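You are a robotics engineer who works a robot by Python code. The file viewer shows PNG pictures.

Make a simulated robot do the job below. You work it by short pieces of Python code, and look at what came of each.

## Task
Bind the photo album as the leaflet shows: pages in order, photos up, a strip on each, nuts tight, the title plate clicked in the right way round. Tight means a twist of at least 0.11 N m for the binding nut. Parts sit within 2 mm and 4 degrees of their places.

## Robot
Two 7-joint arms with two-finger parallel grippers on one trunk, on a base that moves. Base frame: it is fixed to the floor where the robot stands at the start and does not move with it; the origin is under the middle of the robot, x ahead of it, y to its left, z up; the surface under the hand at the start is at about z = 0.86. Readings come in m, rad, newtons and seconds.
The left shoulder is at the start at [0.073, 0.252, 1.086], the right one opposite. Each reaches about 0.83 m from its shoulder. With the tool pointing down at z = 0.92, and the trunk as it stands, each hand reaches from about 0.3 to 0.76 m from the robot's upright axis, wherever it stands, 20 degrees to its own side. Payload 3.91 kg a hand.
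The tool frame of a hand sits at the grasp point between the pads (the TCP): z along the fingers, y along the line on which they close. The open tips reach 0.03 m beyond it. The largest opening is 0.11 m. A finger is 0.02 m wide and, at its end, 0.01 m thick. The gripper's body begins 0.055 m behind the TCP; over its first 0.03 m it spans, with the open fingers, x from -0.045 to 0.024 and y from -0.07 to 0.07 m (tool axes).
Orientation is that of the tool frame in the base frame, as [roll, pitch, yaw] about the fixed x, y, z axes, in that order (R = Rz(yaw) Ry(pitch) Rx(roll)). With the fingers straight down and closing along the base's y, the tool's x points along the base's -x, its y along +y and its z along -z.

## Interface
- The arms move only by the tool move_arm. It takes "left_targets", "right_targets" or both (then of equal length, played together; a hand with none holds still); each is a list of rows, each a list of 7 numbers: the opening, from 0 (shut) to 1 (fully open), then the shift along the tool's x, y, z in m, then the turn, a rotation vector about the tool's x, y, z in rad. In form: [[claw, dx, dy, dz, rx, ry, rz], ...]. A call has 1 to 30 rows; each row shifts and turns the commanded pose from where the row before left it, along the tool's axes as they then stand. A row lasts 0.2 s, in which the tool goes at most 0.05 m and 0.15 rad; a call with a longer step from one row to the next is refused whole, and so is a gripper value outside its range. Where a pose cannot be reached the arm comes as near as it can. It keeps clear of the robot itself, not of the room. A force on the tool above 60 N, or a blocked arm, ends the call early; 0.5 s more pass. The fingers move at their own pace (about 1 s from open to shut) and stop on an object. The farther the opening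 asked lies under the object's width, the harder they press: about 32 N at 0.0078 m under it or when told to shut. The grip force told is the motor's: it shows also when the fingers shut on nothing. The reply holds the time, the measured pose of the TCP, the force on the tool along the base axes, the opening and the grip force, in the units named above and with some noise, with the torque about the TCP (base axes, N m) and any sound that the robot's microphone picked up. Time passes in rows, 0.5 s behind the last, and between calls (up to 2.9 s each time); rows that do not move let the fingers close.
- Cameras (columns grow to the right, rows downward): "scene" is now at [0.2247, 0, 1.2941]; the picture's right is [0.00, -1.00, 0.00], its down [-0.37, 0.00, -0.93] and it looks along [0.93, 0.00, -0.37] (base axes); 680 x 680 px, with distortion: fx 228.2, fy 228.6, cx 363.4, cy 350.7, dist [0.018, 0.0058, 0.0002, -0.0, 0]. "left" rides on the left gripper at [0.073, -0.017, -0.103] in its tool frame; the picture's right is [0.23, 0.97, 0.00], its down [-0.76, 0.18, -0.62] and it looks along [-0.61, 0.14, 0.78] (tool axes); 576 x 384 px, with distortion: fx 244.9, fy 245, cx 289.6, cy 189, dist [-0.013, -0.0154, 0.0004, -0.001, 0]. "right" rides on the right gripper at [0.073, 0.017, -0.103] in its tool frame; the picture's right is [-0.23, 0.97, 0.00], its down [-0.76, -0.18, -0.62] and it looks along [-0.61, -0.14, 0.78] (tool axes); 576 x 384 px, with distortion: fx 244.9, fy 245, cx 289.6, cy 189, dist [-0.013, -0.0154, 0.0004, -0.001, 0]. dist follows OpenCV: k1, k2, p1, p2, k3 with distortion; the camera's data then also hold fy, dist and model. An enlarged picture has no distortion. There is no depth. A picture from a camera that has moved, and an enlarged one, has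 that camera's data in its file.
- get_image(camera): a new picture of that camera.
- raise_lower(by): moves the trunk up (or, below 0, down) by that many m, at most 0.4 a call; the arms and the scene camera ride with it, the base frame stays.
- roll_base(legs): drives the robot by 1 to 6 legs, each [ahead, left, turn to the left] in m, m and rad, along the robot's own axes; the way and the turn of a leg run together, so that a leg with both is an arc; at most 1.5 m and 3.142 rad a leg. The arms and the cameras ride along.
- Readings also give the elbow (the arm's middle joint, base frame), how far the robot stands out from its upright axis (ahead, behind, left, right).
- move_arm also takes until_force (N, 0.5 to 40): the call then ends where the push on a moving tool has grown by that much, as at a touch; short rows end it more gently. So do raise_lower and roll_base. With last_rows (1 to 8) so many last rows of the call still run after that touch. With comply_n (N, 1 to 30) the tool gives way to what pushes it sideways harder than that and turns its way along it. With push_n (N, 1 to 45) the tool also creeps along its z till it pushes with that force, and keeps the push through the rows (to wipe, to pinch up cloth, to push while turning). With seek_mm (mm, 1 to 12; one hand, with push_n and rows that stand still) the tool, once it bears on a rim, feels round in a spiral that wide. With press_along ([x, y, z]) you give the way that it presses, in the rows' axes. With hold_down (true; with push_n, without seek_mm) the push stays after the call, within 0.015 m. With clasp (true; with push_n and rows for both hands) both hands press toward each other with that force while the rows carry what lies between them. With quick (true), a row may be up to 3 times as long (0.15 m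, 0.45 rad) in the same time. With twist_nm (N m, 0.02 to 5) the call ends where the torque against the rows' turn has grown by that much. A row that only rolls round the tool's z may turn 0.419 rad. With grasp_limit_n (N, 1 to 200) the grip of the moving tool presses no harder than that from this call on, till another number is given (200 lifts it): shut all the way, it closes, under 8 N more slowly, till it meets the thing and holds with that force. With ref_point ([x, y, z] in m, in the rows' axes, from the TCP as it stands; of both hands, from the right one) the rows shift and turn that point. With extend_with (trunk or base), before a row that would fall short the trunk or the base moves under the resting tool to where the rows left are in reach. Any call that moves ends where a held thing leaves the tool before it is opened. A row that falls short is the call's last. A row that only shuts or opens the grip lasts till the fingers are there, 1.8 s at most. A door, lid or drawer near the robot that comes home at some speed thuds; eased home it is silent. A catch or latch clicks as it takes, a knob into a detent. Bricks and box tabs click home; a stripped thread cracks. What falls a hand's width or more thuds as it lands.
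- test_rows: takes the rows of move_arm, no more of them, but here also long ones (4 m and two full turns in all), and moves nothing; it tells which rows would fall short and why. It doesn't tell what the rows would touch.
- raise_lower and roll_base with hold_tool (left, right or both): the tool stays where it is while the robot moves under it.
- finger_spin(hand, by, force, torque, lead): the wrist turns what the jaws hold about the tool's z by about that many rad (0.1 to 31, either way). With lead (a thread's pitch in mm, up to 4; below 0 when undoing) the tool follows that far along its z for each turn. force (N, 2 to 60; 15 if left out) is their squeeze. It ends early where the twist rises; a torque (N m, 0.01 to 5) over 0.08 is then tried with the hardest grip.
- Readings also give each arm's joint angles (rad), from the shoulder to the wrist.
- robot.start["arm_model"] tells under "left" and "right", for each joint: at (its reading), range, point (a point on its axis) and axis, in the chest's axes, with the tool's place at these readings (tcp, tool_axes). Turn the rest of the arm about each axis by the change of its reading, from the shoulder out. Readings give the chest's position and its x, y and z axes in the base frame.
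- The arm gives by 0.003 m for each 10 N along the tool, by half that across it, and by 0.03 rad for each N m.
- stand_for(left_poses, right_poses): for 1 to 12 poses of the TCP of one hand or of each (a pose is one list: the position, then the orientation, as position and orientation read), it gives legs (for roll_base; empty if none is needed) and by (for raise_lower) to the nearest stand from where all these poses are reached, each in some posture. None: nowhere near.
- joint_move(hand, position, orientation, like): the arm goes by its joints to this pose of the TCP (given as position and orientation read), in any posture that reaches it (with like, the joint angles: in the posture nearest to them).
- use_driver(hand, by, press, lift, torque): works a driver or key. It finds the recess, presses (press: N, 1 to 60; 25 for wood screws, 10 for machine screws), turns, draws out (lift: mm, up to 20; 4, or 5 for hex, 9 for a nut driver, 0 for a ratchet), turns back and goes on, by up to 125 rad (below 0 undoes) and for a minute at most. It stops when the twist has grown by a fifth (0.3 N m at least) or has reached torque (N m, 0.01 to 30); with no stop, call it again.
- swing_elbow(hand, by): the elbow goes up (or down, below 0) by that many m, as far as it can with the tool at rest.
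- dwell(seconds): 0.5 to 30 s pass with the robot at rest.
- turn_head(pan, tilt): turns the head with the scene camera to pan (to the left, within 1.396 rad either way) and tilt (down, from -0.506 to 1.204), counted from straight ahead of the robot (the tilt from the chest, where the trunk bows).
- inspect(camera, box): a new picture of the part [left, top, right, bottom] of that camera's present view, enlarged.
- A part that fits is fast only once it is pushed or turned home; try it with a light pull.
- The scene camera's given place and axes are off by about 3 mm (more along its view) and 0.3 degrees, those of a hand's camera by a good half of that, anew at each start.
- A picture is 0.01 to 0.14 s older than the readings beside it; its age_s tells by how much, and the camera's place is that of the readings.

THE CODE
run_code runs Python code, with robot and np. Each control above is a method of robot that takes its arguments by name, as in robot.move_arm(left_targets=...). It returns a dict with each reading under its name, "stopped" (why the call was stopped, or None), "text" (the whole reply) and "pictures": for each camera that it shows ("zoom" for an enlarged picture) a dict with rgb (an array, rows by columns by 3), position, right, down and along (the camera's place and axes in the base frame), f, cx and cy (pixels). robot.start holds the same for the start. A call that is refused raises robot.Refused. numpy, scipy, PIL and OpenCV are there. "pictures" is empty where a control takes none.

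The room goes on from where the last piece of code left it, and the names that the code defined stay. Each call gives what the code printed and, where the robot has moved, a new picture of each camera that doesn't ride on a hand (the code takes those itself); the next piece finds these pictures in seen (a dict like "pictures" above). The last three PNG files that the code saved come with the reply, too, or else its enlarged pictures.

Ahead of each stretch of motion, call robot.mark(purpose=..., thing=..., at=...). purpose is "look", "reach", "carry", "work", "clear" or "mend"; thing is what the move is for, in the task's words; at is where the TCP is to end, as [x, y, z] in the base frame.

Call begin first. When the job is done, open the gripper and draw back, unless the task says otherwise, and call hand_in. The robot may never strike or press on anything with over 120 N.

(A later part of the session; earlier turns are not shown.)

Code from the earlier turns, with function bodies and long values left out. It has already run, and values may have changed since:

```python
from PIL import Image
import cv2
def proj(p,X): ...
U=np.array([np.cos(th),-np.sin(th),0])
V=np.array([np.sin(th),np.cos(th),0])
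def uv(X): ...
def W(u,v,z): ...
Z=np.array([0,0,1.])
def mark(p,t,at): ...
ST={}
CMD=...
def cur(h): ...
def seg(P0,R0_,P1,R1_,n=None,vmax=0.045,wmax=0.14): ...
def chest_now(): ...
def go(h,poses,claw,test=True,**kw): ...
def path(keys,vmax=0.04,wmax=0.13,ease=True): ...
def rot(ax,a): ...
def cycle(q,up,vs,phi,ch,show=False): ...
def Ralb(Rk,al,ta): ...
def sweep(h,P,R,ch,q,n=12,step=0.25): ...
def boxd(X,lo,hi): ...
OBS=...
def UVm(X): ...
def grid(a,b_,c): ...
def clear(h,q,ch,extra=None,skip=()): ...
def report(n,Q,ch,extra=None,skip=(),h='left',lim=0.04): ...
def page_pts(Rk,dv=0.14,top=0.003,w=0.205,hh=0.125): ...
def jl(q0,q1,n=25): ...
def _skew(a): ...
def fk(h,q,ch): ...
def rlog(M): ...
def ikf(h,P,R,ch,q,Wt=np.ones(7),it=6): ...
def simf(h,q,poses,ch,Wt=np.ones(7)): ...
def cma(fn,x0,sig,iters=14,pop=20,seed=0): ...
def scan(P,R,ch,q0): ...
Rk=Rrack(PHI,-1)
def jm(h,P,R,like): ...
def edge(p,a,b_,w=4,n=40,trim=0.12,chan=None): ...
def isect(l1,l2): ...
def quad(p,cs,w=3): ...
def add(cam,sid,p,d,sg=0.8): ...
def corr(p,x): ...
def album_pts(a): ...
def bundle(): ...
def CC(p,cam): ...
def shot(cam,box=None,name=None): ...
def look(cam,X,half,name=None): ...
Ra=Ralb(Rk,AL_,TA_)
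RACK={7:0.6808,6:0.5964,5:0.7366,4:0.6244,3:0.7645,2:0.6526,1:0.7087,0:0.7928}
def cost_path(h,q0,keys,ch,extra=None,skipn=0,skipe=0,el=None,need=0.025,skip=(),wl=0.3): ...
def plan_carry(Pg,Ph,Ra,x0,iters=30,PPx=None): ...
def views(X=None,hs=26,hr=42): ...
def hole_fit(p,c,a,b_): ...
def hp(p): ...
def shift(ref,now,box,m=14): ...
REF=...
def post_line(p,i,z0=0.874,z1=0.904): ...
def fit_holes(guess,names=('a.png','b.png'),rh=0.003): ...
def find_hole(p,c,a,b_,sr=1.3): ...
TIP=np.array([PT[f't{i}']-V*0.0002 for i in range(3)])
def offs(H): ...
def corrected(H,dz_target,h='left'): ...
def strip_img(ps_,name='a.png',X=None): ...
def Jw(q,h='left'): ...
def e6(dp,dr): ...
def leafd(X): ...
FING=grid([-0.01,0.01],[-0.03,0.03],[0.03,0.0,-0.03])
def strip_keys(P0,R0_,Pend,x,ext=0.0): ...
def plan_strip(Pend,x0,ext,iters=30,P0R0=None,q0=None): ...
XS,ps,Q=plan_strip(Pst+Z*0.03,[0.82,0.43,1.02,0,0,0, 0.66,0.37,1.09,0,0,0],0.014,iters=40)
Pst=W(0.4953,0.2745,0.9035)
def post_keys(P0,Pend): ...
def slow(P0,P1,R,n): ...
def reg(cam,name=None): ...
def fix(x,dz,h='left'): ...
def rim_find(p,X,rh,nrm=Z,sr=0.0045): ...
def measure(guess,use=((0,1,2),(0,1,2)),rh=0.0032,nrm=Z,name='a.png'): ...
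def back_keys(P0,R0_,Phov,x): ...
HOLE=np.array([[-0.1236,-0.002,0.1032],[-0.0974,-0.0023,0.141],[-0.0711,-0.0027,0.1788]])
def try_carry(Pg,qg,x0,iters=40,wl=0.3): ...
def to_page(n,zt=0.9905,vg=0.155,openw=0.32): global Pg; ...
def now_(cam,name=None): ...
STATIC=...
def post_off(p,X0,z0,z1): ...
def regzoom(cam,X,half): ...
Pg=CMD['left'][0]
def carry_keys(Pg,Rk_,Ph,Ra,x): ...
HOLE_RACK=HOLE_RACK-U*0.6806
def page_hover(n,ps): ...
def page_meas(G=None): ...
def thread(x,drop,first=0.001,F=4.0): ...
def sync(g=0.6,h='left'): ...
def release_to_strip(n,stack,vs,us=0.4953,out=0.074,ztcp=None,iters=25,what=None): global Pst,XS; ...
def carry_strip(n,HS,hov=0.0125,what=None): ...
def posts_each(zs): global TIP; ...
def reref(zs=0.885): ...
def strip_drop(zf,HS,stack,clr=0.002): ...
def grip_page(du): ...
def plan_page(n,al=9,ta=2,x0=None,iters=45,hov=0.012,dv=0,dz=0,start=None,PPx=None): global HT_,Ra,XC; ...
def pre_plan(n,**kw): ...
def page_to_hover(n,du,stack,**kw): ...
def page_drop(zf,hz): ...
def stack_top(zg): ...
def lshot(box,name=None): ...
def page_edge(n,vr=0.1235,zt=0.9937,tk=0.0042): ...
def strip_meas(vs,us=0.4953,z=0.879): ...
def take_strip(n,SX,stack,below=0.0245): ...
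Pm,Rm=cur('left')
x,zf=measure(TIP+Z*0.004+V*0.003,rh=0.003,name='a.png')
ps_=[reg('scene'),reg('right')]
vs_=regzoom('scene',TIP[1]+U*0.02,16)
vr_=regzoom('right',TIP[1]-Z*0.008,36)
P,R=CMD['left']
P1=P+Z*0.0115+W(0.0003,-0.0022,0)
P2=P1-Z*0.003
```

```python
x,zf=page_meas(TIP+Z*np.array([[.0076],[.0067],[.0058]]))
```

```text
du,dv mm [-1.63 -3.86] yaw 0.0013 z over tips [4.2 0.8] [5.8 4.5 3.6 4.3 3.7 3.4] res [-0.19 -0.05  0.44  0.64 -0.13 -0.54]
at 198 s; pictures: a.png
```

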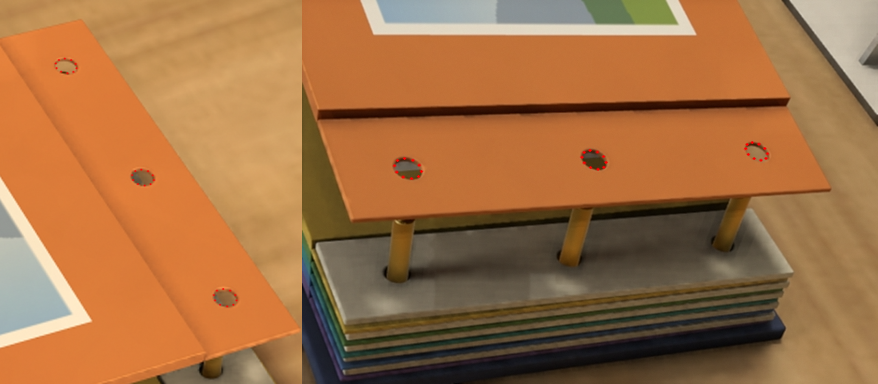

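```python
PATCH={'scene':[(100,56,170,96),(565,325,625,372)],'right':[(150,325,215,368),(430,300,490,345)]}
def reg(cam,name=None,verbose=False):
    now=shot(cam,REF[cam]['box'],name);rf=REF[cam]['p'];S=[shift(rf,now,b_) for b_ in PATCH[cam]]
    if verbose:print(cam,[(s.round(2).tolist(),round(c,2)) for s,c in S])
    good=[s for s,c in S if c>0.8 and np.abs(s).max()<5]
    if cam=='scene' and S[0][1]>0.85: good=[S[0][0]]
    d=np.mean(good,0) if good else np.zeros(2)
    if not good:print('registration weak',cam,S)
    q=dict(rf);q['rgb']=now['rgb'];q['cx']=rf['cx']+d[0];q['cy']=rf['cy']+d[1];q['shift']=d;return q
reg('scene',verbose=True);reg('right',verbose=True)
n_=now_('scene');print('reported pose would shift by',proj(n_,TIP[1])-proj(REF['scene']['p'],TIP[1]))
x,zf=page_meas(TIP+Z*np.array([[.0076],[.0067],[.0058]]))
```

```text
scene [([1.02, -1.15], 0.93), ([0.4, -1.29], 0.86)]
right [([-0.29, -0.17], 0.93), ([-0.34, -0.11], 0.97)]
reported pose would shift by [ 0.6621 -1.0248]
du,dv mm [0.74 0.41] yaw 0.004 z over tips [7.1 1.2] [8.6 7.3 5.7 8.  7.  6.3] res [ 0.14 -0.16 -0.02 -0.11 -0.05  0.17]
at 198 s; pictures: a.png
```

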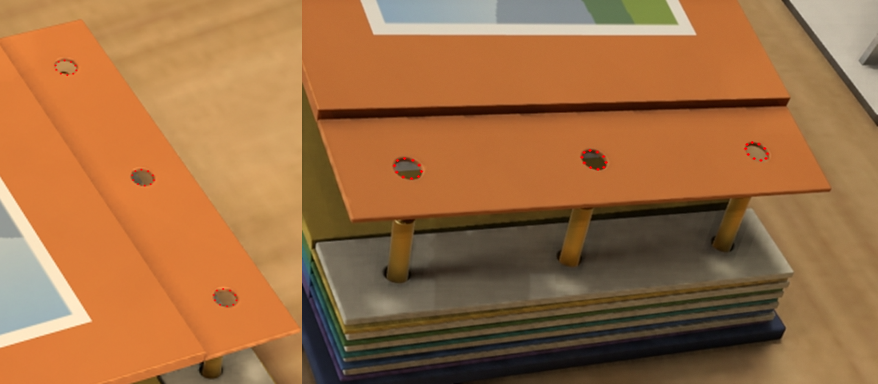

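```python
mark('carry','page 2',CMD['left'][0]-Z*0.021)
def thread(x,drop,first=0.001,F=4.0):
    P1,R1=fix(x,first);P2=P1-Z*(drop-first)
    r=go('left',[(P1,R1)]+seg(P1,R1,P2,R1,n=max(2,int(np.ceil(drop/0.005)))),0.0,until_force=F)
    if r['stopped']: CMD['left']=(P2+Z*(cur('left')[0][2]-P2[2]),R1)
    ps_=[reg('scene'),reg('right')];strip_img(ps_,X=TIP[1]-Z*0.012);return r
r=thread(x*np.array([1,1,0.6]),page_drop(zf,0.8925),first=0.001)
```

```text
left at [0.82   0.4262 0.9183] err mm [-0.4 -0.1  0.4] rot [ 0.001  -0.0026  0.0039] gap 0.0035 grip 31.7 F [ 0.6 -0.6 -1.4] q [ 0.32  0.63 -1.16  2.04 -1.08 -1.21 -0.09] el [0.92 0.02 0.98]
at 200 s; pictures: scene, a.png
```

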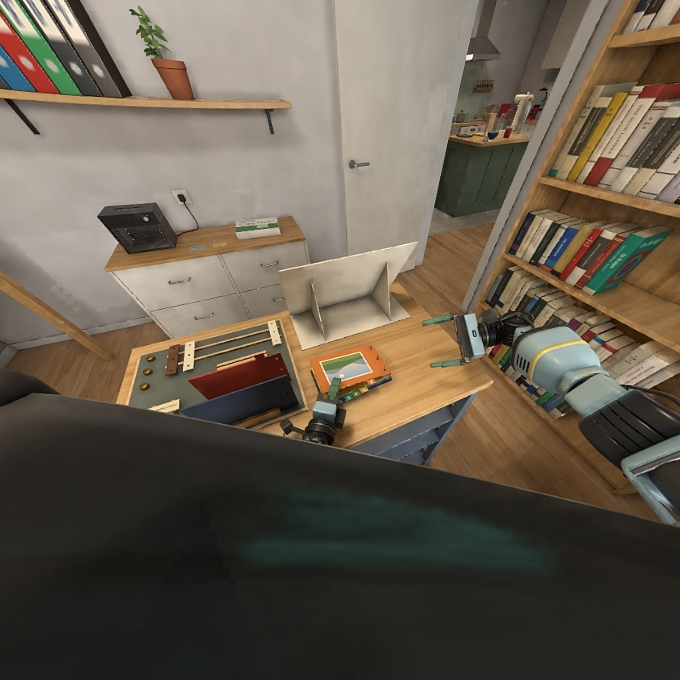

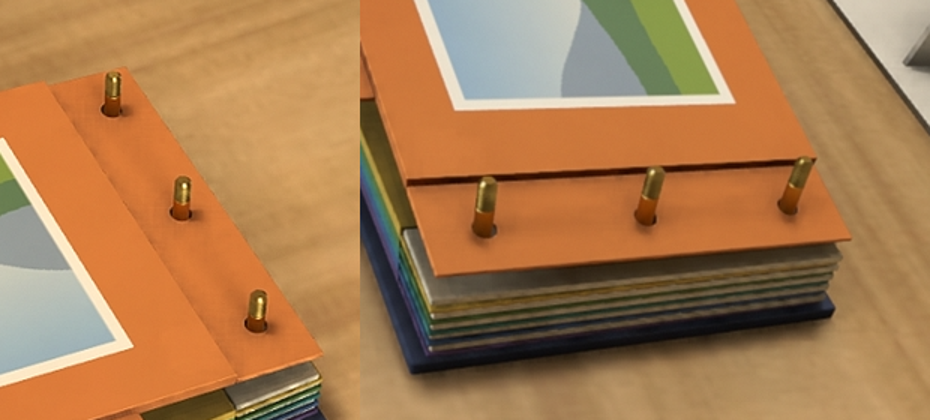

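```python
STATIC['scene']=[((60,20,230,110),None),((100,56,170,96),None)];STATIC['right']=STATIC['right'][:1]
SX=release_to_strip(2,0.8853,0.057,us=0.4945)
```

```text
gap 0.0267
7.78 [0.801 0.418 1.039 0.08  0.049 0.026 0.642 0.316 1.082 0.219 0.344 0.24 ]
0.0003 2.44 23 q [ 1.01  1.06 -0.92  0.87  1.31 -1.39 -2.81] el [ 0.79 -0.01  1.15] dq 0.26 min|j6| 1.0 {'fore2-rack': 0.023, 'hand-rack': 0.022, 'held-table': 0.011}
left at [0.8825 0.385  0.9182] err mm [ 0.6 -0.5  0.1] rot [-0.0032 -0.0046  0.0031] gap 0.0263 grip 0.1 F [-0.   0.1 -0.4] q [ 0.18  0.67 -1.24  2.15 -1.23 -1.32 -0.09] el [ 0.95 -0.01  0.98]
left at [0.494  0.058  0.9305] err mm [-0.5  1.   0. ] rot [ 0.0006  0.004  -0.0031] gap 0.0326 grip 0.1 F [ 0.9 -0.3 -0.1] q [ 1.04  1.1  -0.92  0.94  1.32 -1.44 -2.78] el [ 0.79 -0.02  1.17]
strip holes [[0.5407, 0.0555, 0.8792], [0.4947, 0.0554, 0.8792], [0.4487, 0.0551, 0.8792]] tool [0.4945 0.057  0.9305]
at 207 s; pictures: scene, a.png
```

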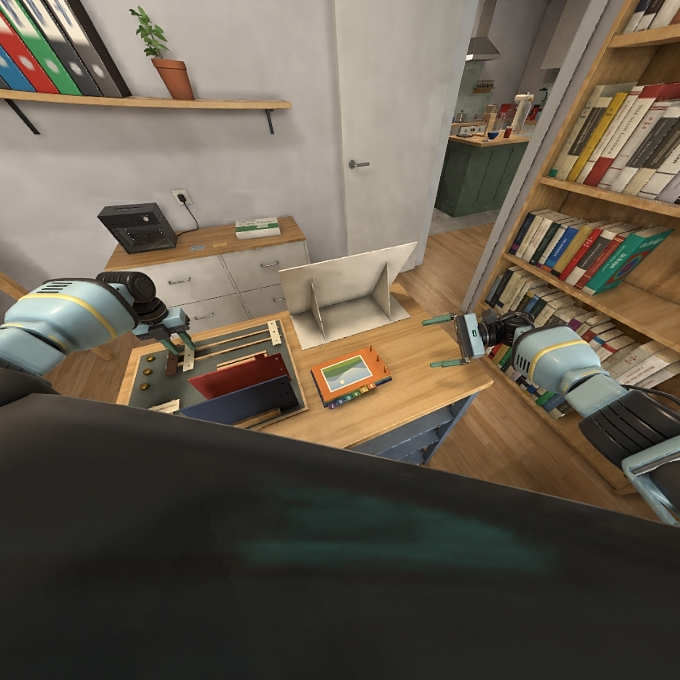

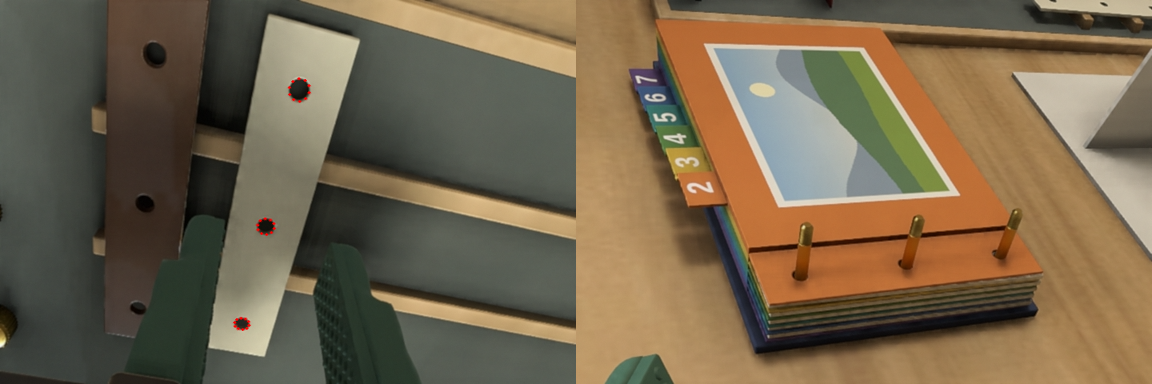

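```python
reref(0.894);zs=stack_top(0.890)
HS=take_strip(2,SX,0.891,below=0.0262)
x,zf=carry_strip(2,HS)
reg('scene',verbose=True);reg('right',verbose=True)
```

```text
posts moved mm [[-0.1, -0.16], [-0.12, -0.14], [-0.05, -0.15]] now [0.7556 0.5843 0.9072] yaw 0.0249 span 0.0922
photo z [0.8889 0.8903 0.8904 0.8888] centre mm [   2.89 -103.85] yaw 0.0037
posts moved mm [[-0.02, 0.01], [-0.02, 0.0], [-0.0, -0.01]] now [0.7556 0.5843 0.9072] yaw 0.025 span 0.0922
left at [0.4953 0.0576 0.9057] err mm [0.6 2.2 0.3] rot [ 0.0006  0.004  -0.0031] gap 0.0258 grip 32.3 F [ 0.7 -0.7  0.2] q [ 1.02  1.07 -0.92  0.89  1.31 -1.4  -2.8 ] el [ 0.79 -0.02  1.16]
in hand mm [[-46.4, 0.3, 26.4], [-0.4, 0.1, 26.4], [45.6, -0.1, 26.4]]
plan 18 q [ 1.29  0.2  -1.16  1.23  1.08 -1.71 -1.6 ] el [0.8  0.27 1.13] dq 0.18 min|j6| 1.6 {}
left at [0.7564 0.5861 0.9446] err mm [ 0.2  1.9 -1.5] rot [-0.0016  0.001  -0.0008] gap 0.0258 grip 32.2 F [0.6 0.2 0.7] q [ 1.31  0.18 -1.28  1.14  1.13 -1.6  -1.6 ] el [0.8  0.28 1.14]
du,dv mm [0.52 1.48] yaw 0.001 z over tips [9.8 0.2] [10.4  9.9  9.6  9.5] res [-0.01  0.02  0.01 -0.01]
scene [([0.39, -0.58], 0.92), ([0.0, -0.87], 0.9)]
right [([0.08, -0.56], 0.92), ([0.62, -0.68], 0.95)]
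at 214 s; pictures: scene, a.png
```

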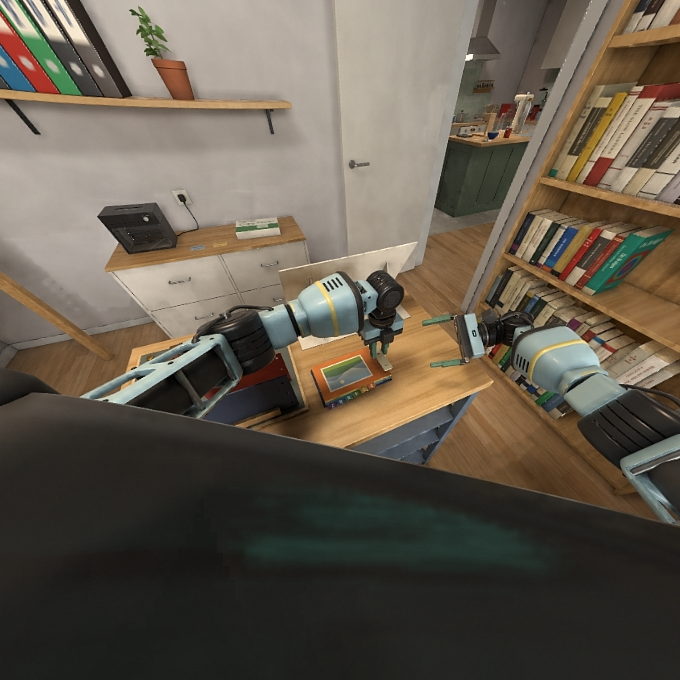

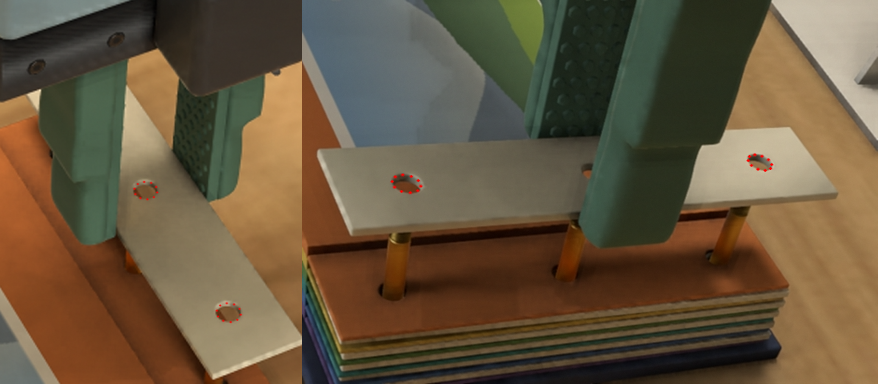

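```python
x,zf=measure(TIP+Z*0.011,((0,1),(0,2)),0.0031)
r=thread(x,strip_drop(zf,HS,0.8903),first=0.002,F=5.0)
```

```text
du,dv mm [0.48 1.57] yaw -0.0011 z over tips [9.8 0.2] [10.4  9.7  9.6  9.6] res [ 0. -0.  0.  0.]
left at [0.7547 0.5832 0.9221] err mm [-1.   0.6 -1.9] rot [-0.0016  0.001  -0.002 ] gap 0.0258 grip 32.3 F [ 0.4 -0.2  0.1] q [ 1.28  0.17 -1.29  1.11  1.11 -1.56 -1.62] el [0.81 0.28 1.13]
at 215 s; pictures: scene, a.png
```

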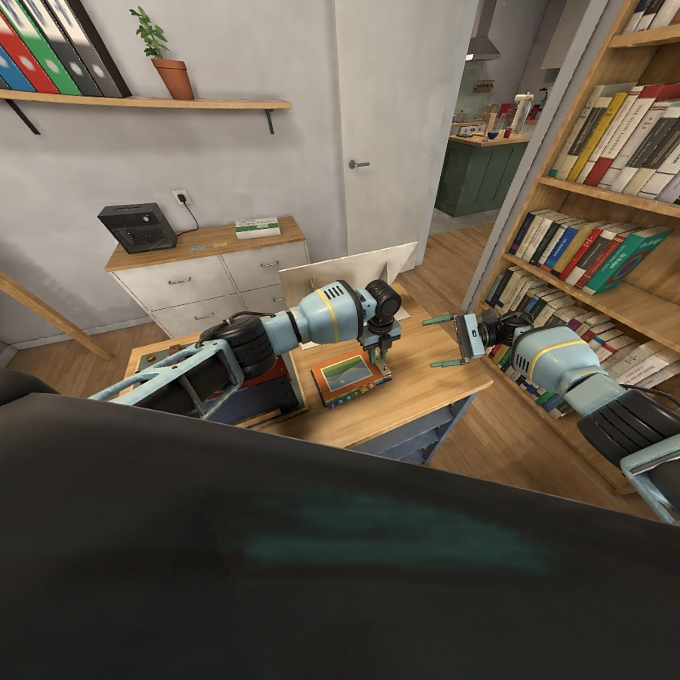

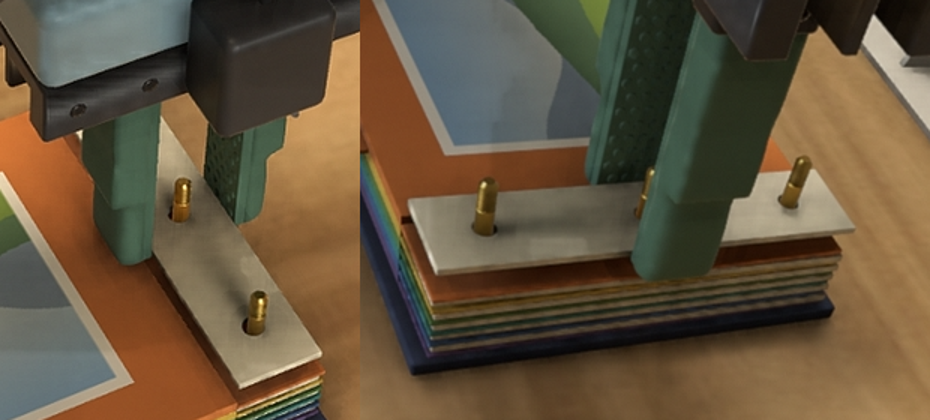

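```python
sync(0.4)
r=to_page(1);du=page_edge(1)
ps,Q=pre_plan(1,al=7.5,ta=0.7)
```

```text
plan 12 q [ 0.71  1.89 -0.86  2.09  2.18 -0.86 -1.11] el [ 0.91 -0.15  1.34] dq 0.21 min|j6| 0.86 {}
left at [0.7547 0.5832 0.9221] err mm [-0.6  0.3 -1.1] rot [-0.001   0.0006 -0.0012] gap 0.0346 grip 0.0 F [ 0.5 -0.2  0. ] q [ 1.28  0.17 -1.29  1.11  1.11 -1.56 -1.62] el [0.81 0.28 1.13]
left at [0.7093 0.1204 1.0418] err mm [0.6 1.  0.5] rot [-0.0019 -0.0021  0.0028] gap 0.0157 grip 0.0 F [-0.4 -0.3  0.6] q [ 0.84  1.91 -1.13  2.04  2.27 -0.76 -1.17] el [ 0.92 -0.16  1.33]
page plane minus tool 0.0002 by reading -0.0006
7.87 [ 0.64  0.28  1.19 -0.04  0.52 -0.13  0.78  0.44  1.07 -0.14  1.49 -0.45] 0.0002 2.45
 18 q [ 0.35  0.65 -1.16  2.1  -1.03 -1.24 -0.14] el [0.91 0.02 0.98] dq 0.29 min|j6| 0.94 {'fore2-rack': 0.021, 'hand-rack': 0.016, 'held-rack': 0.02}
at 219 s; pictures: scene, a.png
```

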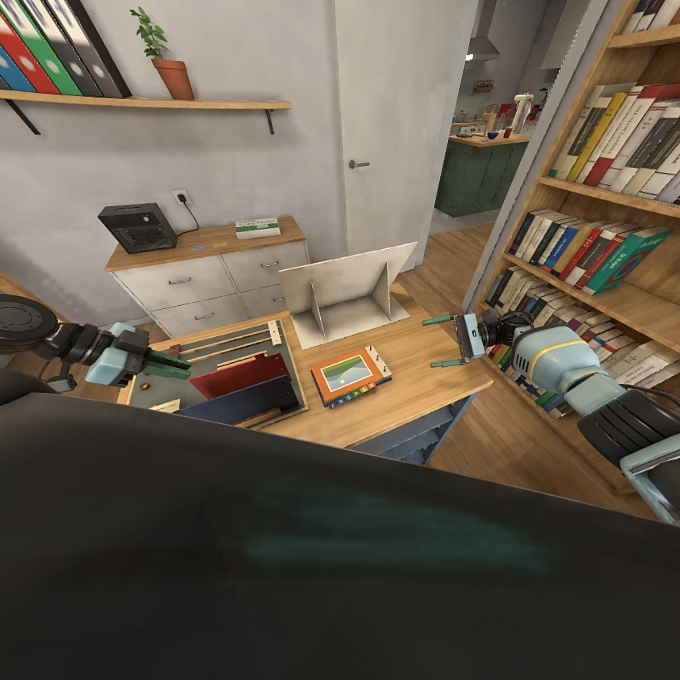

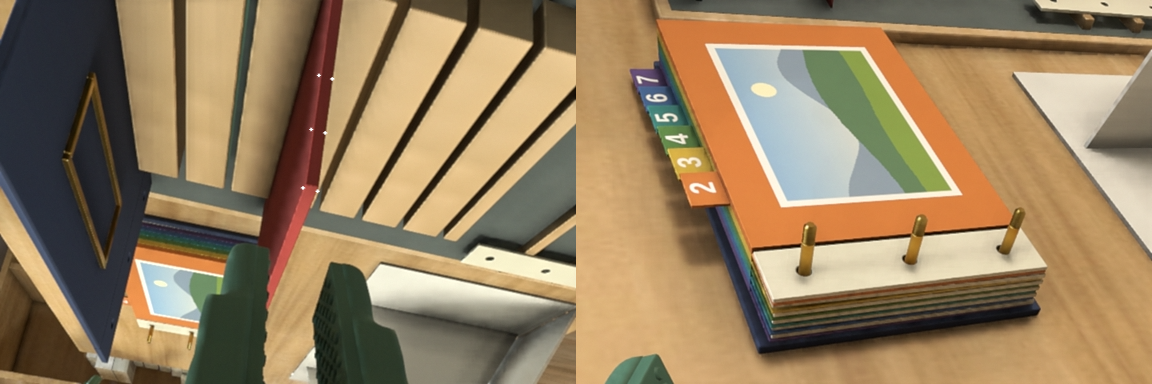

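```python
x,zf=page_to_hover(1,-0.0002,0.891,al=7.5,ta=0.7)
```

```text
posts moved mm [[-1.09, -0.16], [-1.08, -0.32], [-1.14, -0.42]] now [0.7545 0.584  0.9072] yaw 0.0279 span 0.0923
left at [0.7095 0.1545 0.99  ] err mm [1.  0.5 0. ] rot [-0.0029 -0.0054 -0.0005] gap 0.0035 grip 31.6 F [ 0.8 -0.6  0.8] q [ 0.76  1.76 -1.12  2.02  2.1  -0.65 -1.04] el [ 0.89 -0.15  1.3 ]
7.95 [ 0.64  0.28  1.19 -0.04  0.52 -0.13  0.78  0.44  1.07 -0.14  1.49 -0.45] 0.0002 2.45
 18 q [ 0.35  0.65 -1.16  2.1  -1.03 -1.25 -0.13] el [0.91 0.02 0.98] dq 0.29 min|j6| 0.94 {'fore2-rack': 0.02, 'hand-rack': 0.015, 'held-rack': 0.019}
left at [0.8151 0.4281 0.9435] err mm [-2.3  1.3  0.4] rot [-0.0004 -0.0008  0.0002] gap 0.0031 grip 31.8 F [ 0.2 -0.4 -0.7] q [ 0.39  0.66 -1.2   2.1  -1.02 -1.28 -0.12] el [0.9  0.03 0.99]
du,dv mm [-3.21 -0.18] yaw 0.0009 z over tips [12.  1.] [12.9 11.9 10.9 13.1 12.3 11. ] res [-0.   -0.02  0.03  0.05 -0.03 -0.02]
at 226 s; pictures: scene, a.png
```

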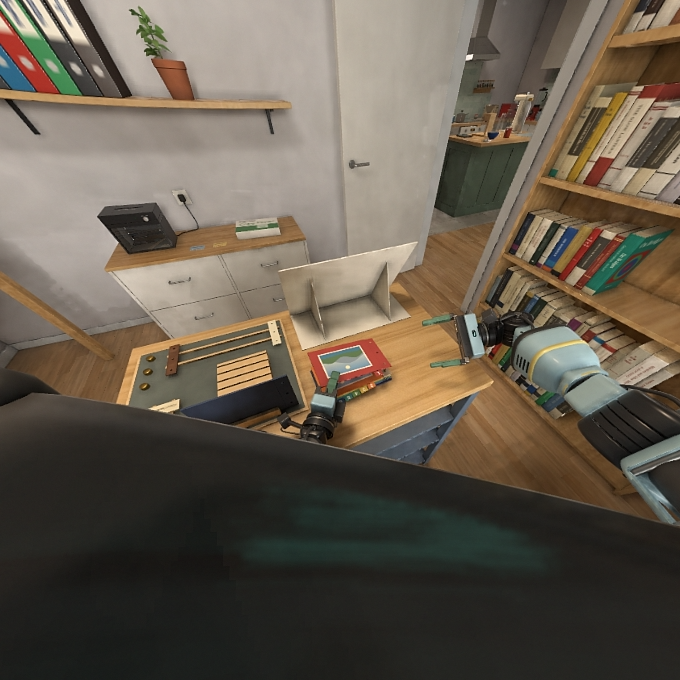

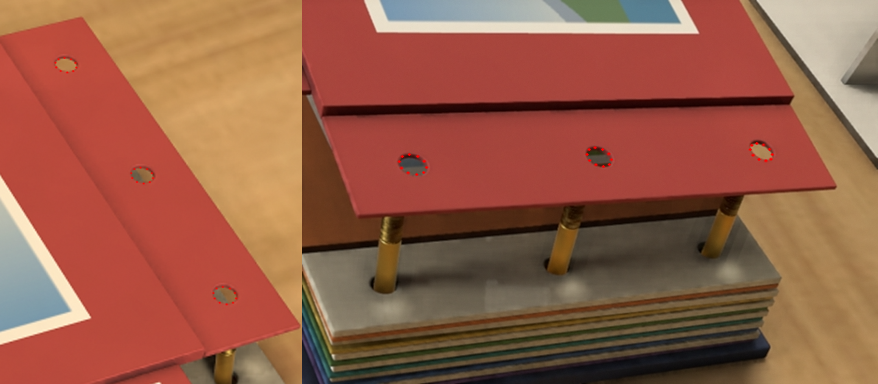

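```python
x,zf=page_meas(TIP+W(x[0],x[1],0)+Z*np.array([[.013],[.012],[.011]]))
r=thread(x,page_drop(zf,0.8962),first=0.003)
```

```text
du,dv mm [-3.2  -0.18] yaw 0.0007 z over tips [12.  1.] [12.9 11.9 10.9 13.1 12.3 11. ] res [ 0.01 -0.03  0.03  0.07 -0.08  0.01]
left at [0.8206 0.428  0.9214] err mm [0.1 1.  1.3] rot [0.0046 0.0031 0.0023] gap 0.0031 grip 32.4 F [-1.3  2.   1. ] q [ 0.37  0.64 -1.22  2.03 -1.08 -1.26 -0.05] el [0.91 0.03 0.98]
at 227 s; pictures: scene, a.png
```

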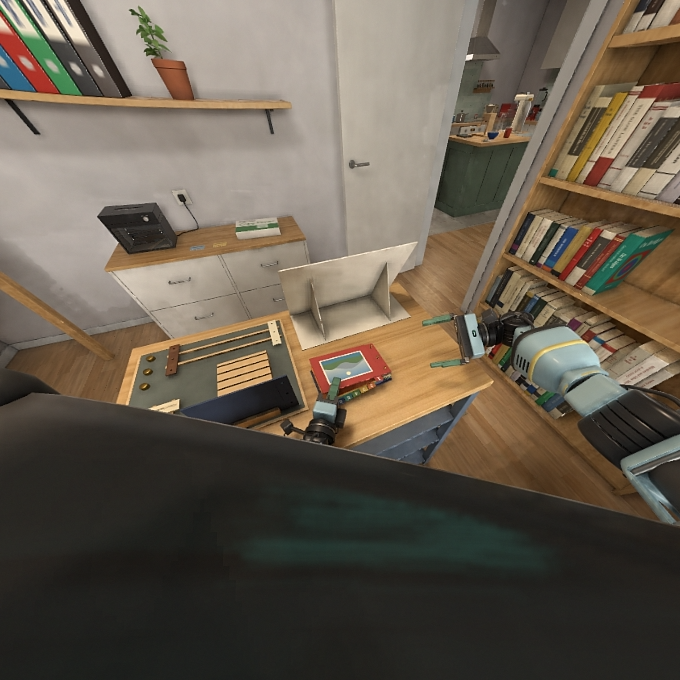

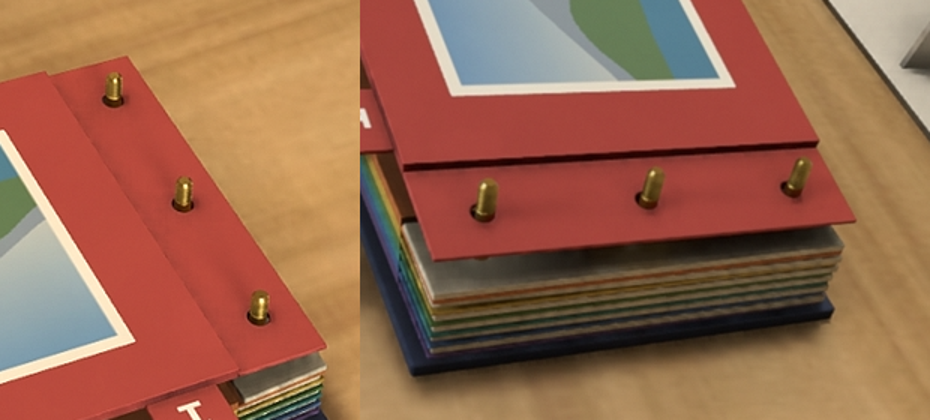

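```python
def release_side(n,stack,vs,us=0.4945,zs=0.9045,what=None,out=0.078,iters=30):
    global Pst,XS
    sync();P,R=CMD['left'];gap=float(np.clip(2*(P[2]-0.0155-stack-0.0028),0.009,0.064));cl=gap/0.11
    Pb=P+W(0.28,-0.96,0)*out;print('gap',round(gap,4));rel=[(P,R)]*2+seg(P,R,Pb,R,n=5)
    ch=chest_now();Q,E=simf('left',np.array(ST['left_joint angles']),rel,ch);report('out',Q,ch,lim=0.02)
    mark('clear',f'page {n}' if n else 'the front cover',Pb)
    go('left',rel,[cl*0.6,cl]+[cl]*5)
    reg('scene','a.png');reg('right','b.png');return cl
cl=release_side(1,0.8893,0.317)
```

```text
gap 0.0266
out 7 q [ 0.24  0.83 -1.25  2.18 -1.19 -1.31  0.05] el [ 0.92 -0.04  1.01] dq 0.04 min|j6| 1.26 {'hand-table': 0.01}
left at [0.8436 0.3518 0.9208] err mm [ 1.2 -0.9 -0.1] rot [-0.002  -0.0046  0.0006] gap 0.0266 grip 0.1 F [-0.7 -1.2  0.7] q [ 0.24  0.82 -1.26  2.18 -1.18 -1.32  0.04] el [ 0.92 -0.03  1.01]
at 230 s; pictures: scene, a.png, b.png
```

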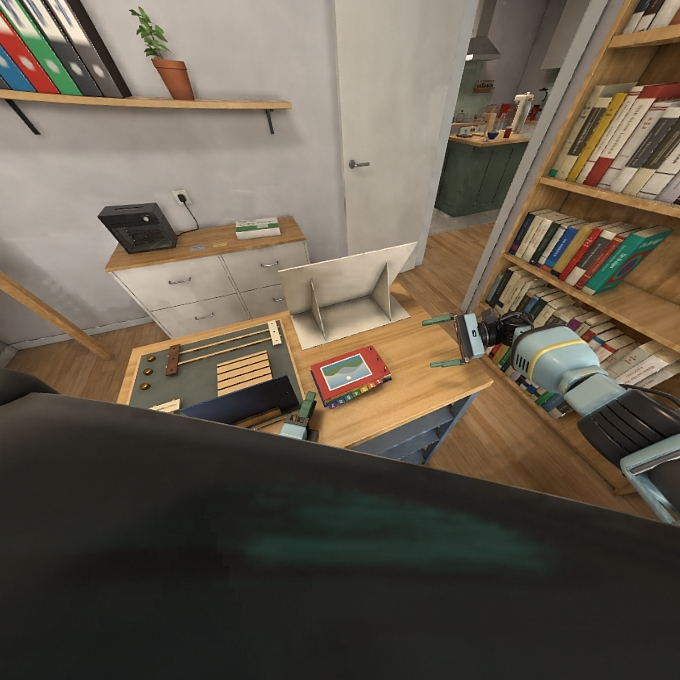

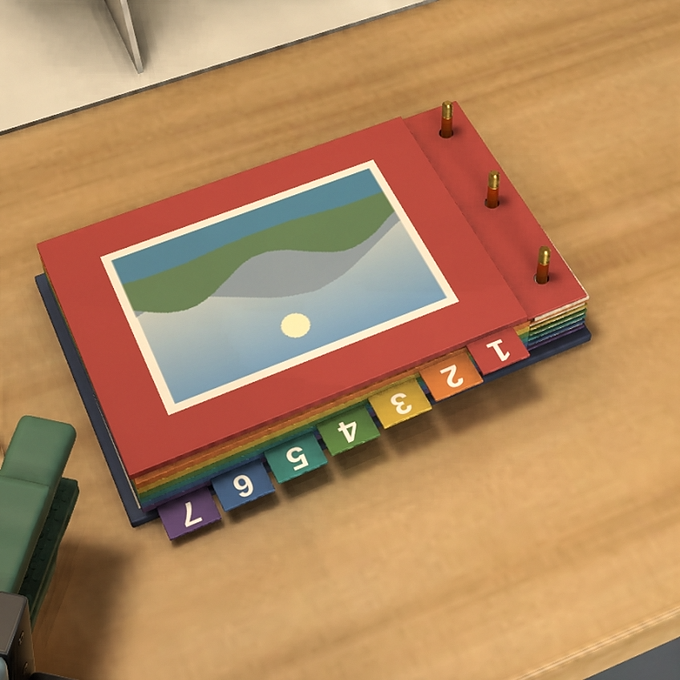

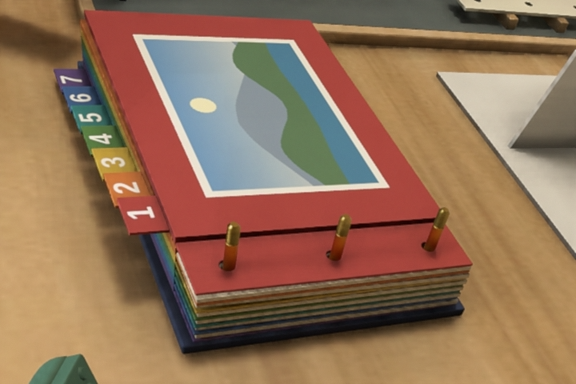

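```python
OBS['rack']=lambda X:np.minimum(boxd(X,[0.785,0.118,0.86],[0.797,0.332,1.005]),boxd(X,[0.58,0.15,0.86],[0.81,0.30,0.892]))
OBS['posts']=lambda X:boxd(X,[0.685,0.38,0.86],[0.825,0.605,0.908])
def goto_strip(vs,cl,what,us=0.4945,zs=0.9045):
    global Pst,XS
    P,R=CMD['left'];Pst=W(us,vs,zs);ch=chest_now();q0=np.array(ST['left_joint angles']);P1=P+Z*0.03+V*0.005
    q1=simf('left',q0,[(P1,R)],ch)[0][-1]
    XS,ps,Q=plan_strip(Pst+Z*0.026,XS,0,iters=45,P0R0=(P1,R),q0=q1);ps=[(P1,R)]+ps
    mark('reach',what,Pst);return ps
ps=goto_strip(0.3165,cl,'a strip for page 1')
print(np.array([uv(p[0]) for p in ps[::2]]).round(3).tolist())
```

```text
13.19 [ 0.779  0.412  1.059  0.049  0.101 -0.014  0.578  0.313  1.101  0.296  0.295  0.272]
0.0001 2.44 23 q [ 1.33  0.54 -1.2   0.56  1.26 -1.38 -2.54] el [0.76 0.17 1.16] dq 0.27 min|j6| 0.9 {'fore-leaf': 0.024, 'fore2-rack': 0.025, 'fore2-leaf': 0.027, 'wrist-leaf': 0.024, 'hand-rack': 0.025, 'hand-leaf': 0.016, 'held-table': 0.011, 'held-posts': 0.028}
[[0.842, 0.358, 0.951], [0.824, 0.389, 1.001], [0.781, 0.412, 1.058], [0.713, 0.387, 1.081], [0.648, 0.348, 1.093], [0.582, 0.314, 1.1], [0.551, 0.314, 1.098], [0.527, 0.315, 1.09], [0.51, 0.316, 1.076], [0.5, 0.316, 1.057], [0.495, 0.316, 0.984], [0.494, 0.316, 0.93]]
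at 230 s; pictures: none, as the robot has not moved
```

```python
def shy(p):
    x_=uv(p[0]);w=np.clip((0.68-x_[0])/0.08,0,1)*np.clip((x_[2]-0.94)/0.07,0,1);return (p[0]-V*0.02*w,p[1])
ps2=[shy(p) for p in ps];Q,E=simf('left',np.array(ST['left_joint angles']),ps2,chest_now());print(E);report('',Q,chest_now(),FING,lim=0.025)
r=go('left',ps2,[max(cl,0.29)]*len(ps2))
SX=strip_meas(0.3165,0.4945)
```

```text
0.0001860985514019165
 23 q [ 1.35  0.59 -1.18  0.67  1.25 -1.45 -2.49] el [0.75 0.16 1.17] dq 0.27 min|j6| 0.85 {'hand-rack': 0.025, 'hand-leaf': 0.016, 'held-posts': 0.01}
left at [0.4942 0.3174 0.9292] err mm [-0.3  0.9 -1.3] rot [-0.0006  0.     -0.0021] gap 0.0324 grip 0.1 F [ 1.  -0.  -0.3] q [ 1.33  0.58 -1.13  0.66  1.2  -1.46 -2.5 ] el [0.75 0.16 1.17]
strip holes [[0.5405, 0.3152, 0.8809], [0.4945, 0.3151, 0.8809], [0.4485, 0.3148, 0.8809]] tool [0.4945 0.3165 0.9305]
at 235 s; pictures: scene, a.png
```

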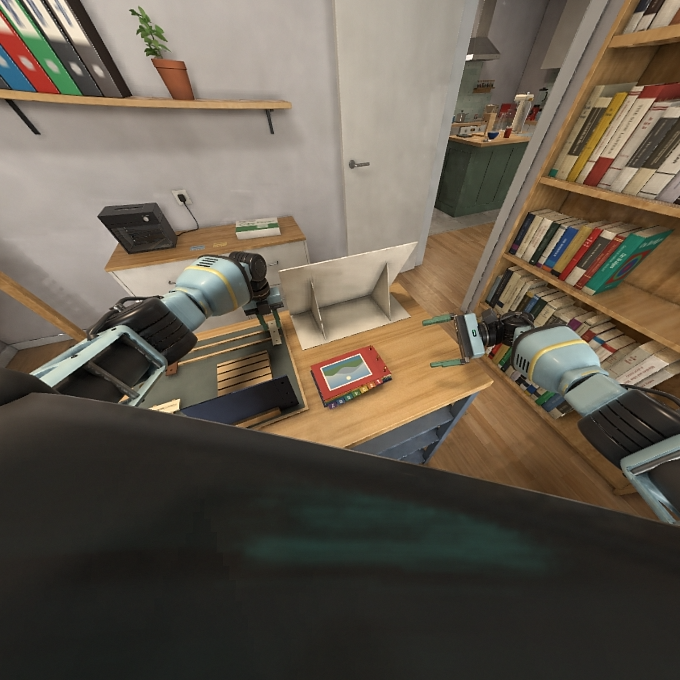

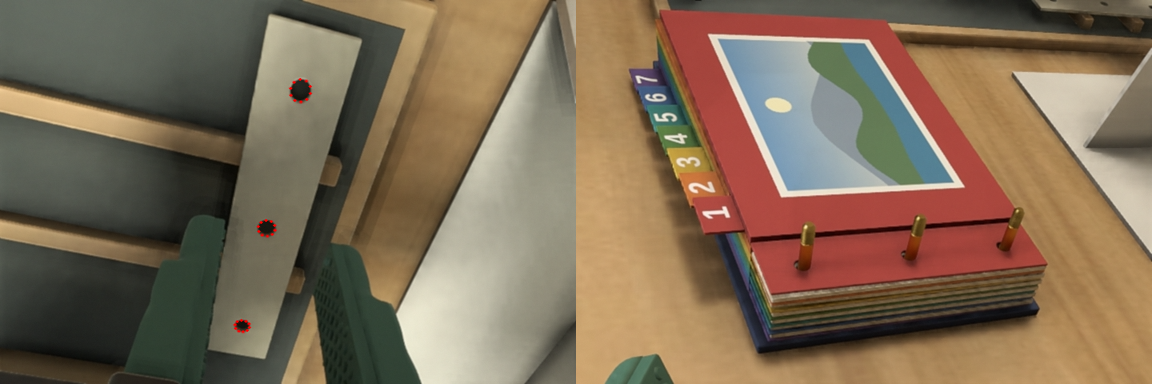

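```python
reref(0.897);zs=stack_top(0.894)
HS=take_strip(1,SX,0.894,below=0.0262)
x,zf=carry_strip(1,HS)
```

```text
posts moved mm [[0.15, 0.05], [0.17, 0.01], [0.25, -0.09]] now [0.7547 0.584  0.9072] yaw 0.0295 span 0.0922
photo z [0.893  0.8943 0.8944 0.8924] centre mm [   1.5  -104.23] yaw -0.008
posts moved mm [[-0.02, 0.01], [-0.03, -0.0], [0.01, -0.0]] now [0.7547 0.584  0.9072] yaw 0.0296 span 0.0921
left at [0.4922 0.316  0.9057] err mm [-2.2  0.9 -1.4] rot [-0.0026 -0.002  -0.0021] gap 0.0257 grip 32.5 F [0.3 0.6 0. ] q [ 1.31  0.54 -1.12  0.57  1.19 -1.42 -2.55] el [0.76 0.17 1.16]
in hand mm [[-46.8, 0.1, 26.6], [-0.8, 0.1, 26.6], [45.2, 0.2, 26.6]]
plan 14 q [ 1.32  0.22 -1.23  1.22  1.13 -1.67 -1.58] el [0.79 0.27 1.14] dq 0.2 min|j6| 1.62 {}
left at [0.7568 0.5838 0.9462] err mm [ 1.9 -0.1 -0.1] rot [-0.0016 -0.0011  0.0038] gap 0.0257 grip 32.1 F [-0.3  0.  -0.2] q [ 1.32  0.19 -1.29  1.15  1.15 -1.6  -1.58] el [0.8  0.28 1.14]
du,dv mm [1.34 0.06] yaw 0.0035 z over tips [11.2  0.2] [11.8 11.2 11.1 11. ] res [-0.02  0.02  0.01 -0.01]
at 240 s; pictures: scene, a.png
```

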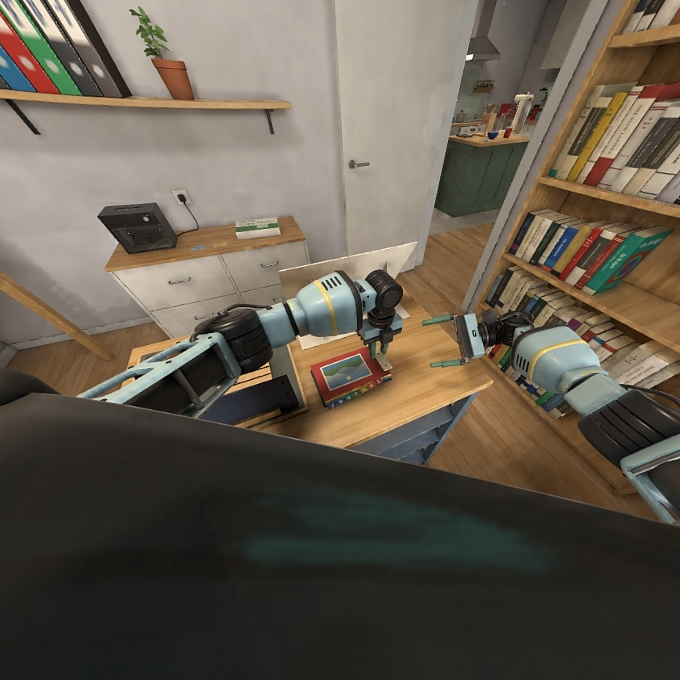

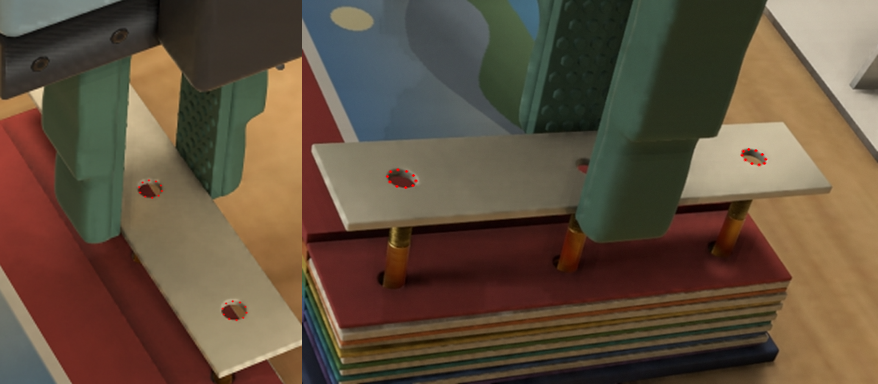

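```python
x,zf=measure(TIP+Z*0.012,((0,1),(0,2)),0.0031)
r=thread(x*np.array([0.8,1,1]),strip_drop(zf,HS,0.8942),first=0.002,F=5.0)
```

```text
du,dv mm [ 1.41 -0.03] yaw 0.0051 z over tips [11.2  0.4] [11.9 11.4 11.1 10.7] res [ 0.   -0.01 -0.01  0.01]
left at [0.7542 0.5836 0.9262] err mm [ 0.4 -0.4 -0.3] rot [-0.0006 -0.001  -0.0011] gap 0.0257 grip 32.4 F [ 0.1 -0.3 -0.3] q [ 1.3   0.18 -1.3   1.11  1.13 -1.56 -1.61] el [0.8  0.28 1.13]
at 242 s; pictures: scene, a.png
```

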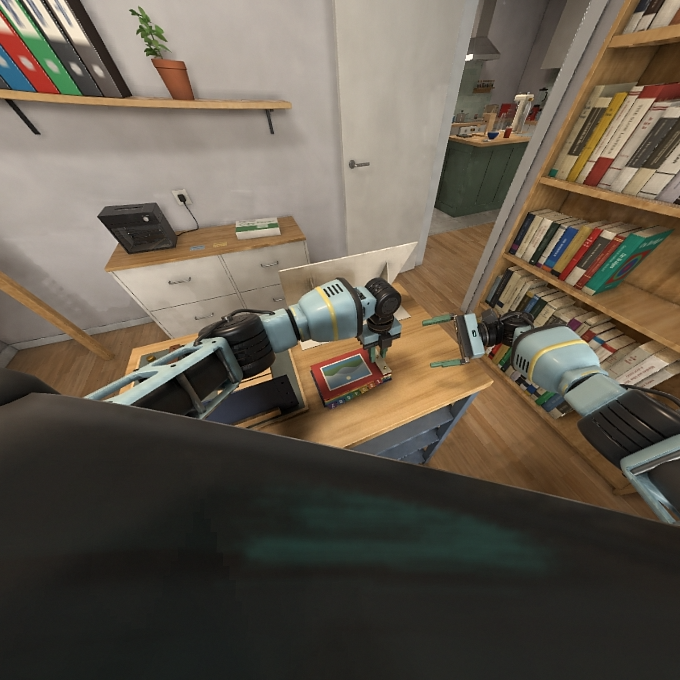

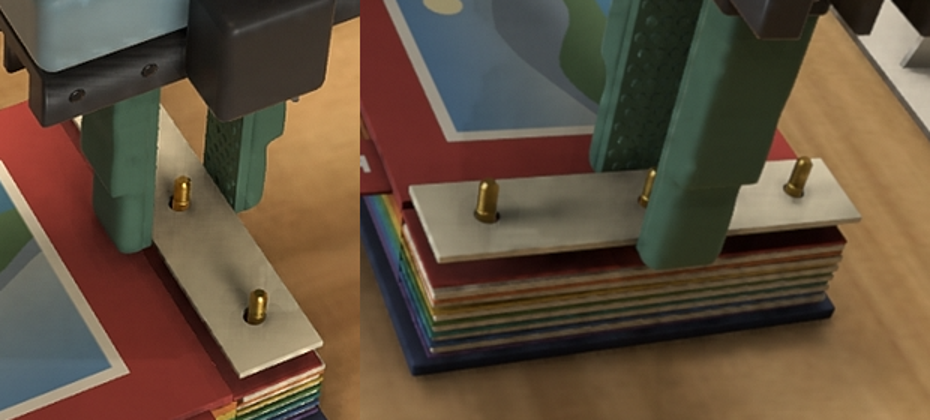

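```python
sync(0.4)
r=to_page(0,zt=1.0025,vg=0.143);du=page_edge(0,vr=0.1188,zt=1.0035,tk=0.004)
a=lshot([200,20,380,200],'b.png')
```

```text
plan 12 q [ 0.83  2.08 -1.05  2.39  2.16 -0.71 -1.07] el [ 0.96 -0.17  1.37] dq 0.27 min|j6| 0.71 {}
left at [0.7542 0.5836 0.9262] err mm [ 0.2 -0.2 -0.2] rot [-0.0003 -0.0006 -0.0007] gap 0.0349 grip 0.0 F [-0.3  0.4  0.6] q [ 1.3   0.18 -1.3   1.12  1.13 -1.56 -1.61] el [0.8  0.28 1.13]
left at [0.7926 0.1088 1.0509] err mm [-0.2  1.3 -2.4] rot [-0.0019  0.0005  0.0017] gap 0.0155 grip 0.0 F [-0.  -0.3 -0.5] q [ 0.99  2.12 -1.34  2.32  2.23 -0.67 -1.17] el [ 0.99 -0.18  1.36]
page plane minus tool -0.0027 by reading 0.0002
at 246 s; pictures: scene, a.png, b.png
```

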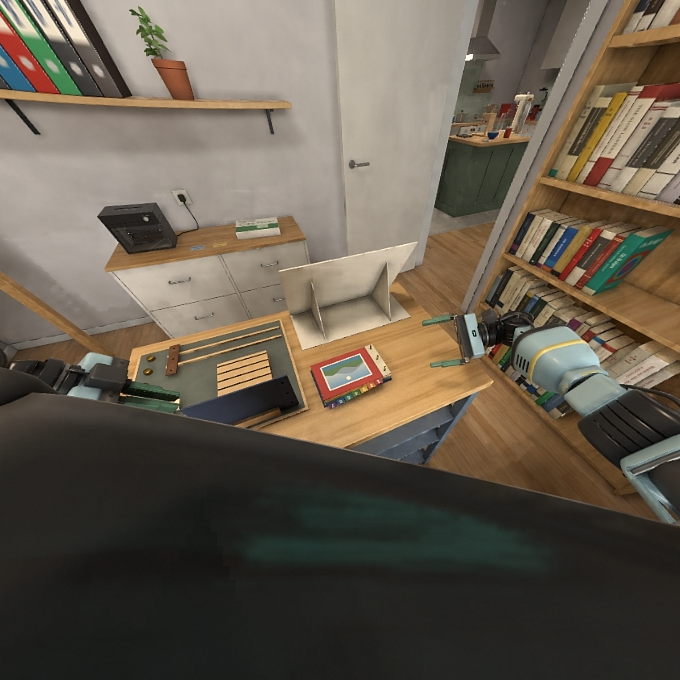

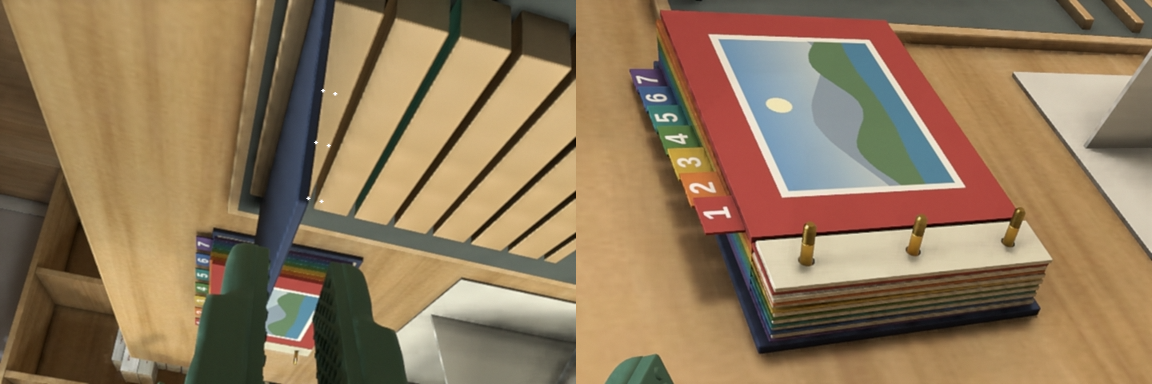

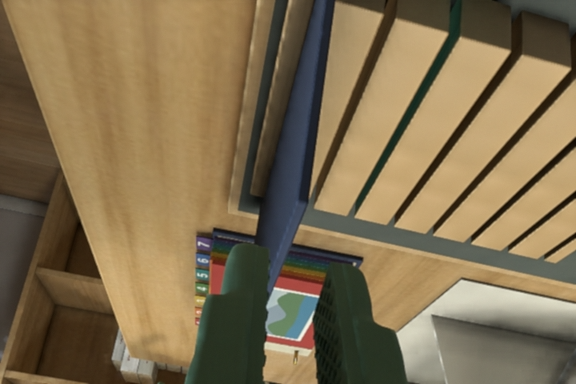

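```python
import inspect as _ins
print(list(OBS.keys()),HOLE,HOLE_RACK,RACK,[uv(t_) for t_ in TIP])
```

```text
['table', 'rack', 'leaf', 'chair', 'rhand', 'posts'] [[-0.1236 -0.002   0.1032]
 [-0.0974 -0.0023  0.141 ]
 [-0.0711 -0.0027  0.1788]] [[0.086  0.3028 0.9777]
 [0.0864 0.3029 0.9317]
 [0.0868 0.3029 0.8856]] {7: 0.6808, 6: 0.5964, 5: 0.7366, 4: 0.6244, 3: 0.7645, 2: 0.6526, 1: 0.7087, 0: 0.7928} [array([0.8008, 0.5854, 0.9072]), array([0.7547, 0.584 , 0.9072]), array([0.7087, 0.5826, 0.9072])]
at 246 s; pictures: none, as the robot has not moved
```

```python
rack_full=OBS['rack']
OBS['rack']=lambda X:boxd(X,[0.58,0.15,0.86],[0.81,0.30,0.892])
PC=page_pts(Rk,dv=0.187,top=0.001,w=0.211,hh=0.134)
KC=dict(al=7,ta=0,dv=0.001,dz=0.005,PPx=PC)
ps,Q=pre_plan(0,**KC)
print(uv(Pg),uv(ps[-1][0]),Ra.round(3))
a=lshot([0,0,576,384],'a.png')
```

```text
5.88 [ 0.71  0.27  1.08 -0.07  0.27 -0.07  0.76  0.39  0.99 -0.09  1.37 -0.11] 0.0003 2.43
 18 q [ 0.24  0.64 -1.08  2.13 -1.1  -1.2  -0.15] el [0.94 0.01 0.98] dq 0.25 min|j6| 0.75 {}
[0.7928 0.143  1.0025] [0.826  0.4148 0.9425] [[-0.749  0.029 -0.662]
 [-0.655  0.118  0.746]
 [ 0.1    0.993 -0.07 ]]
at 246 s; pictures: a.png
```

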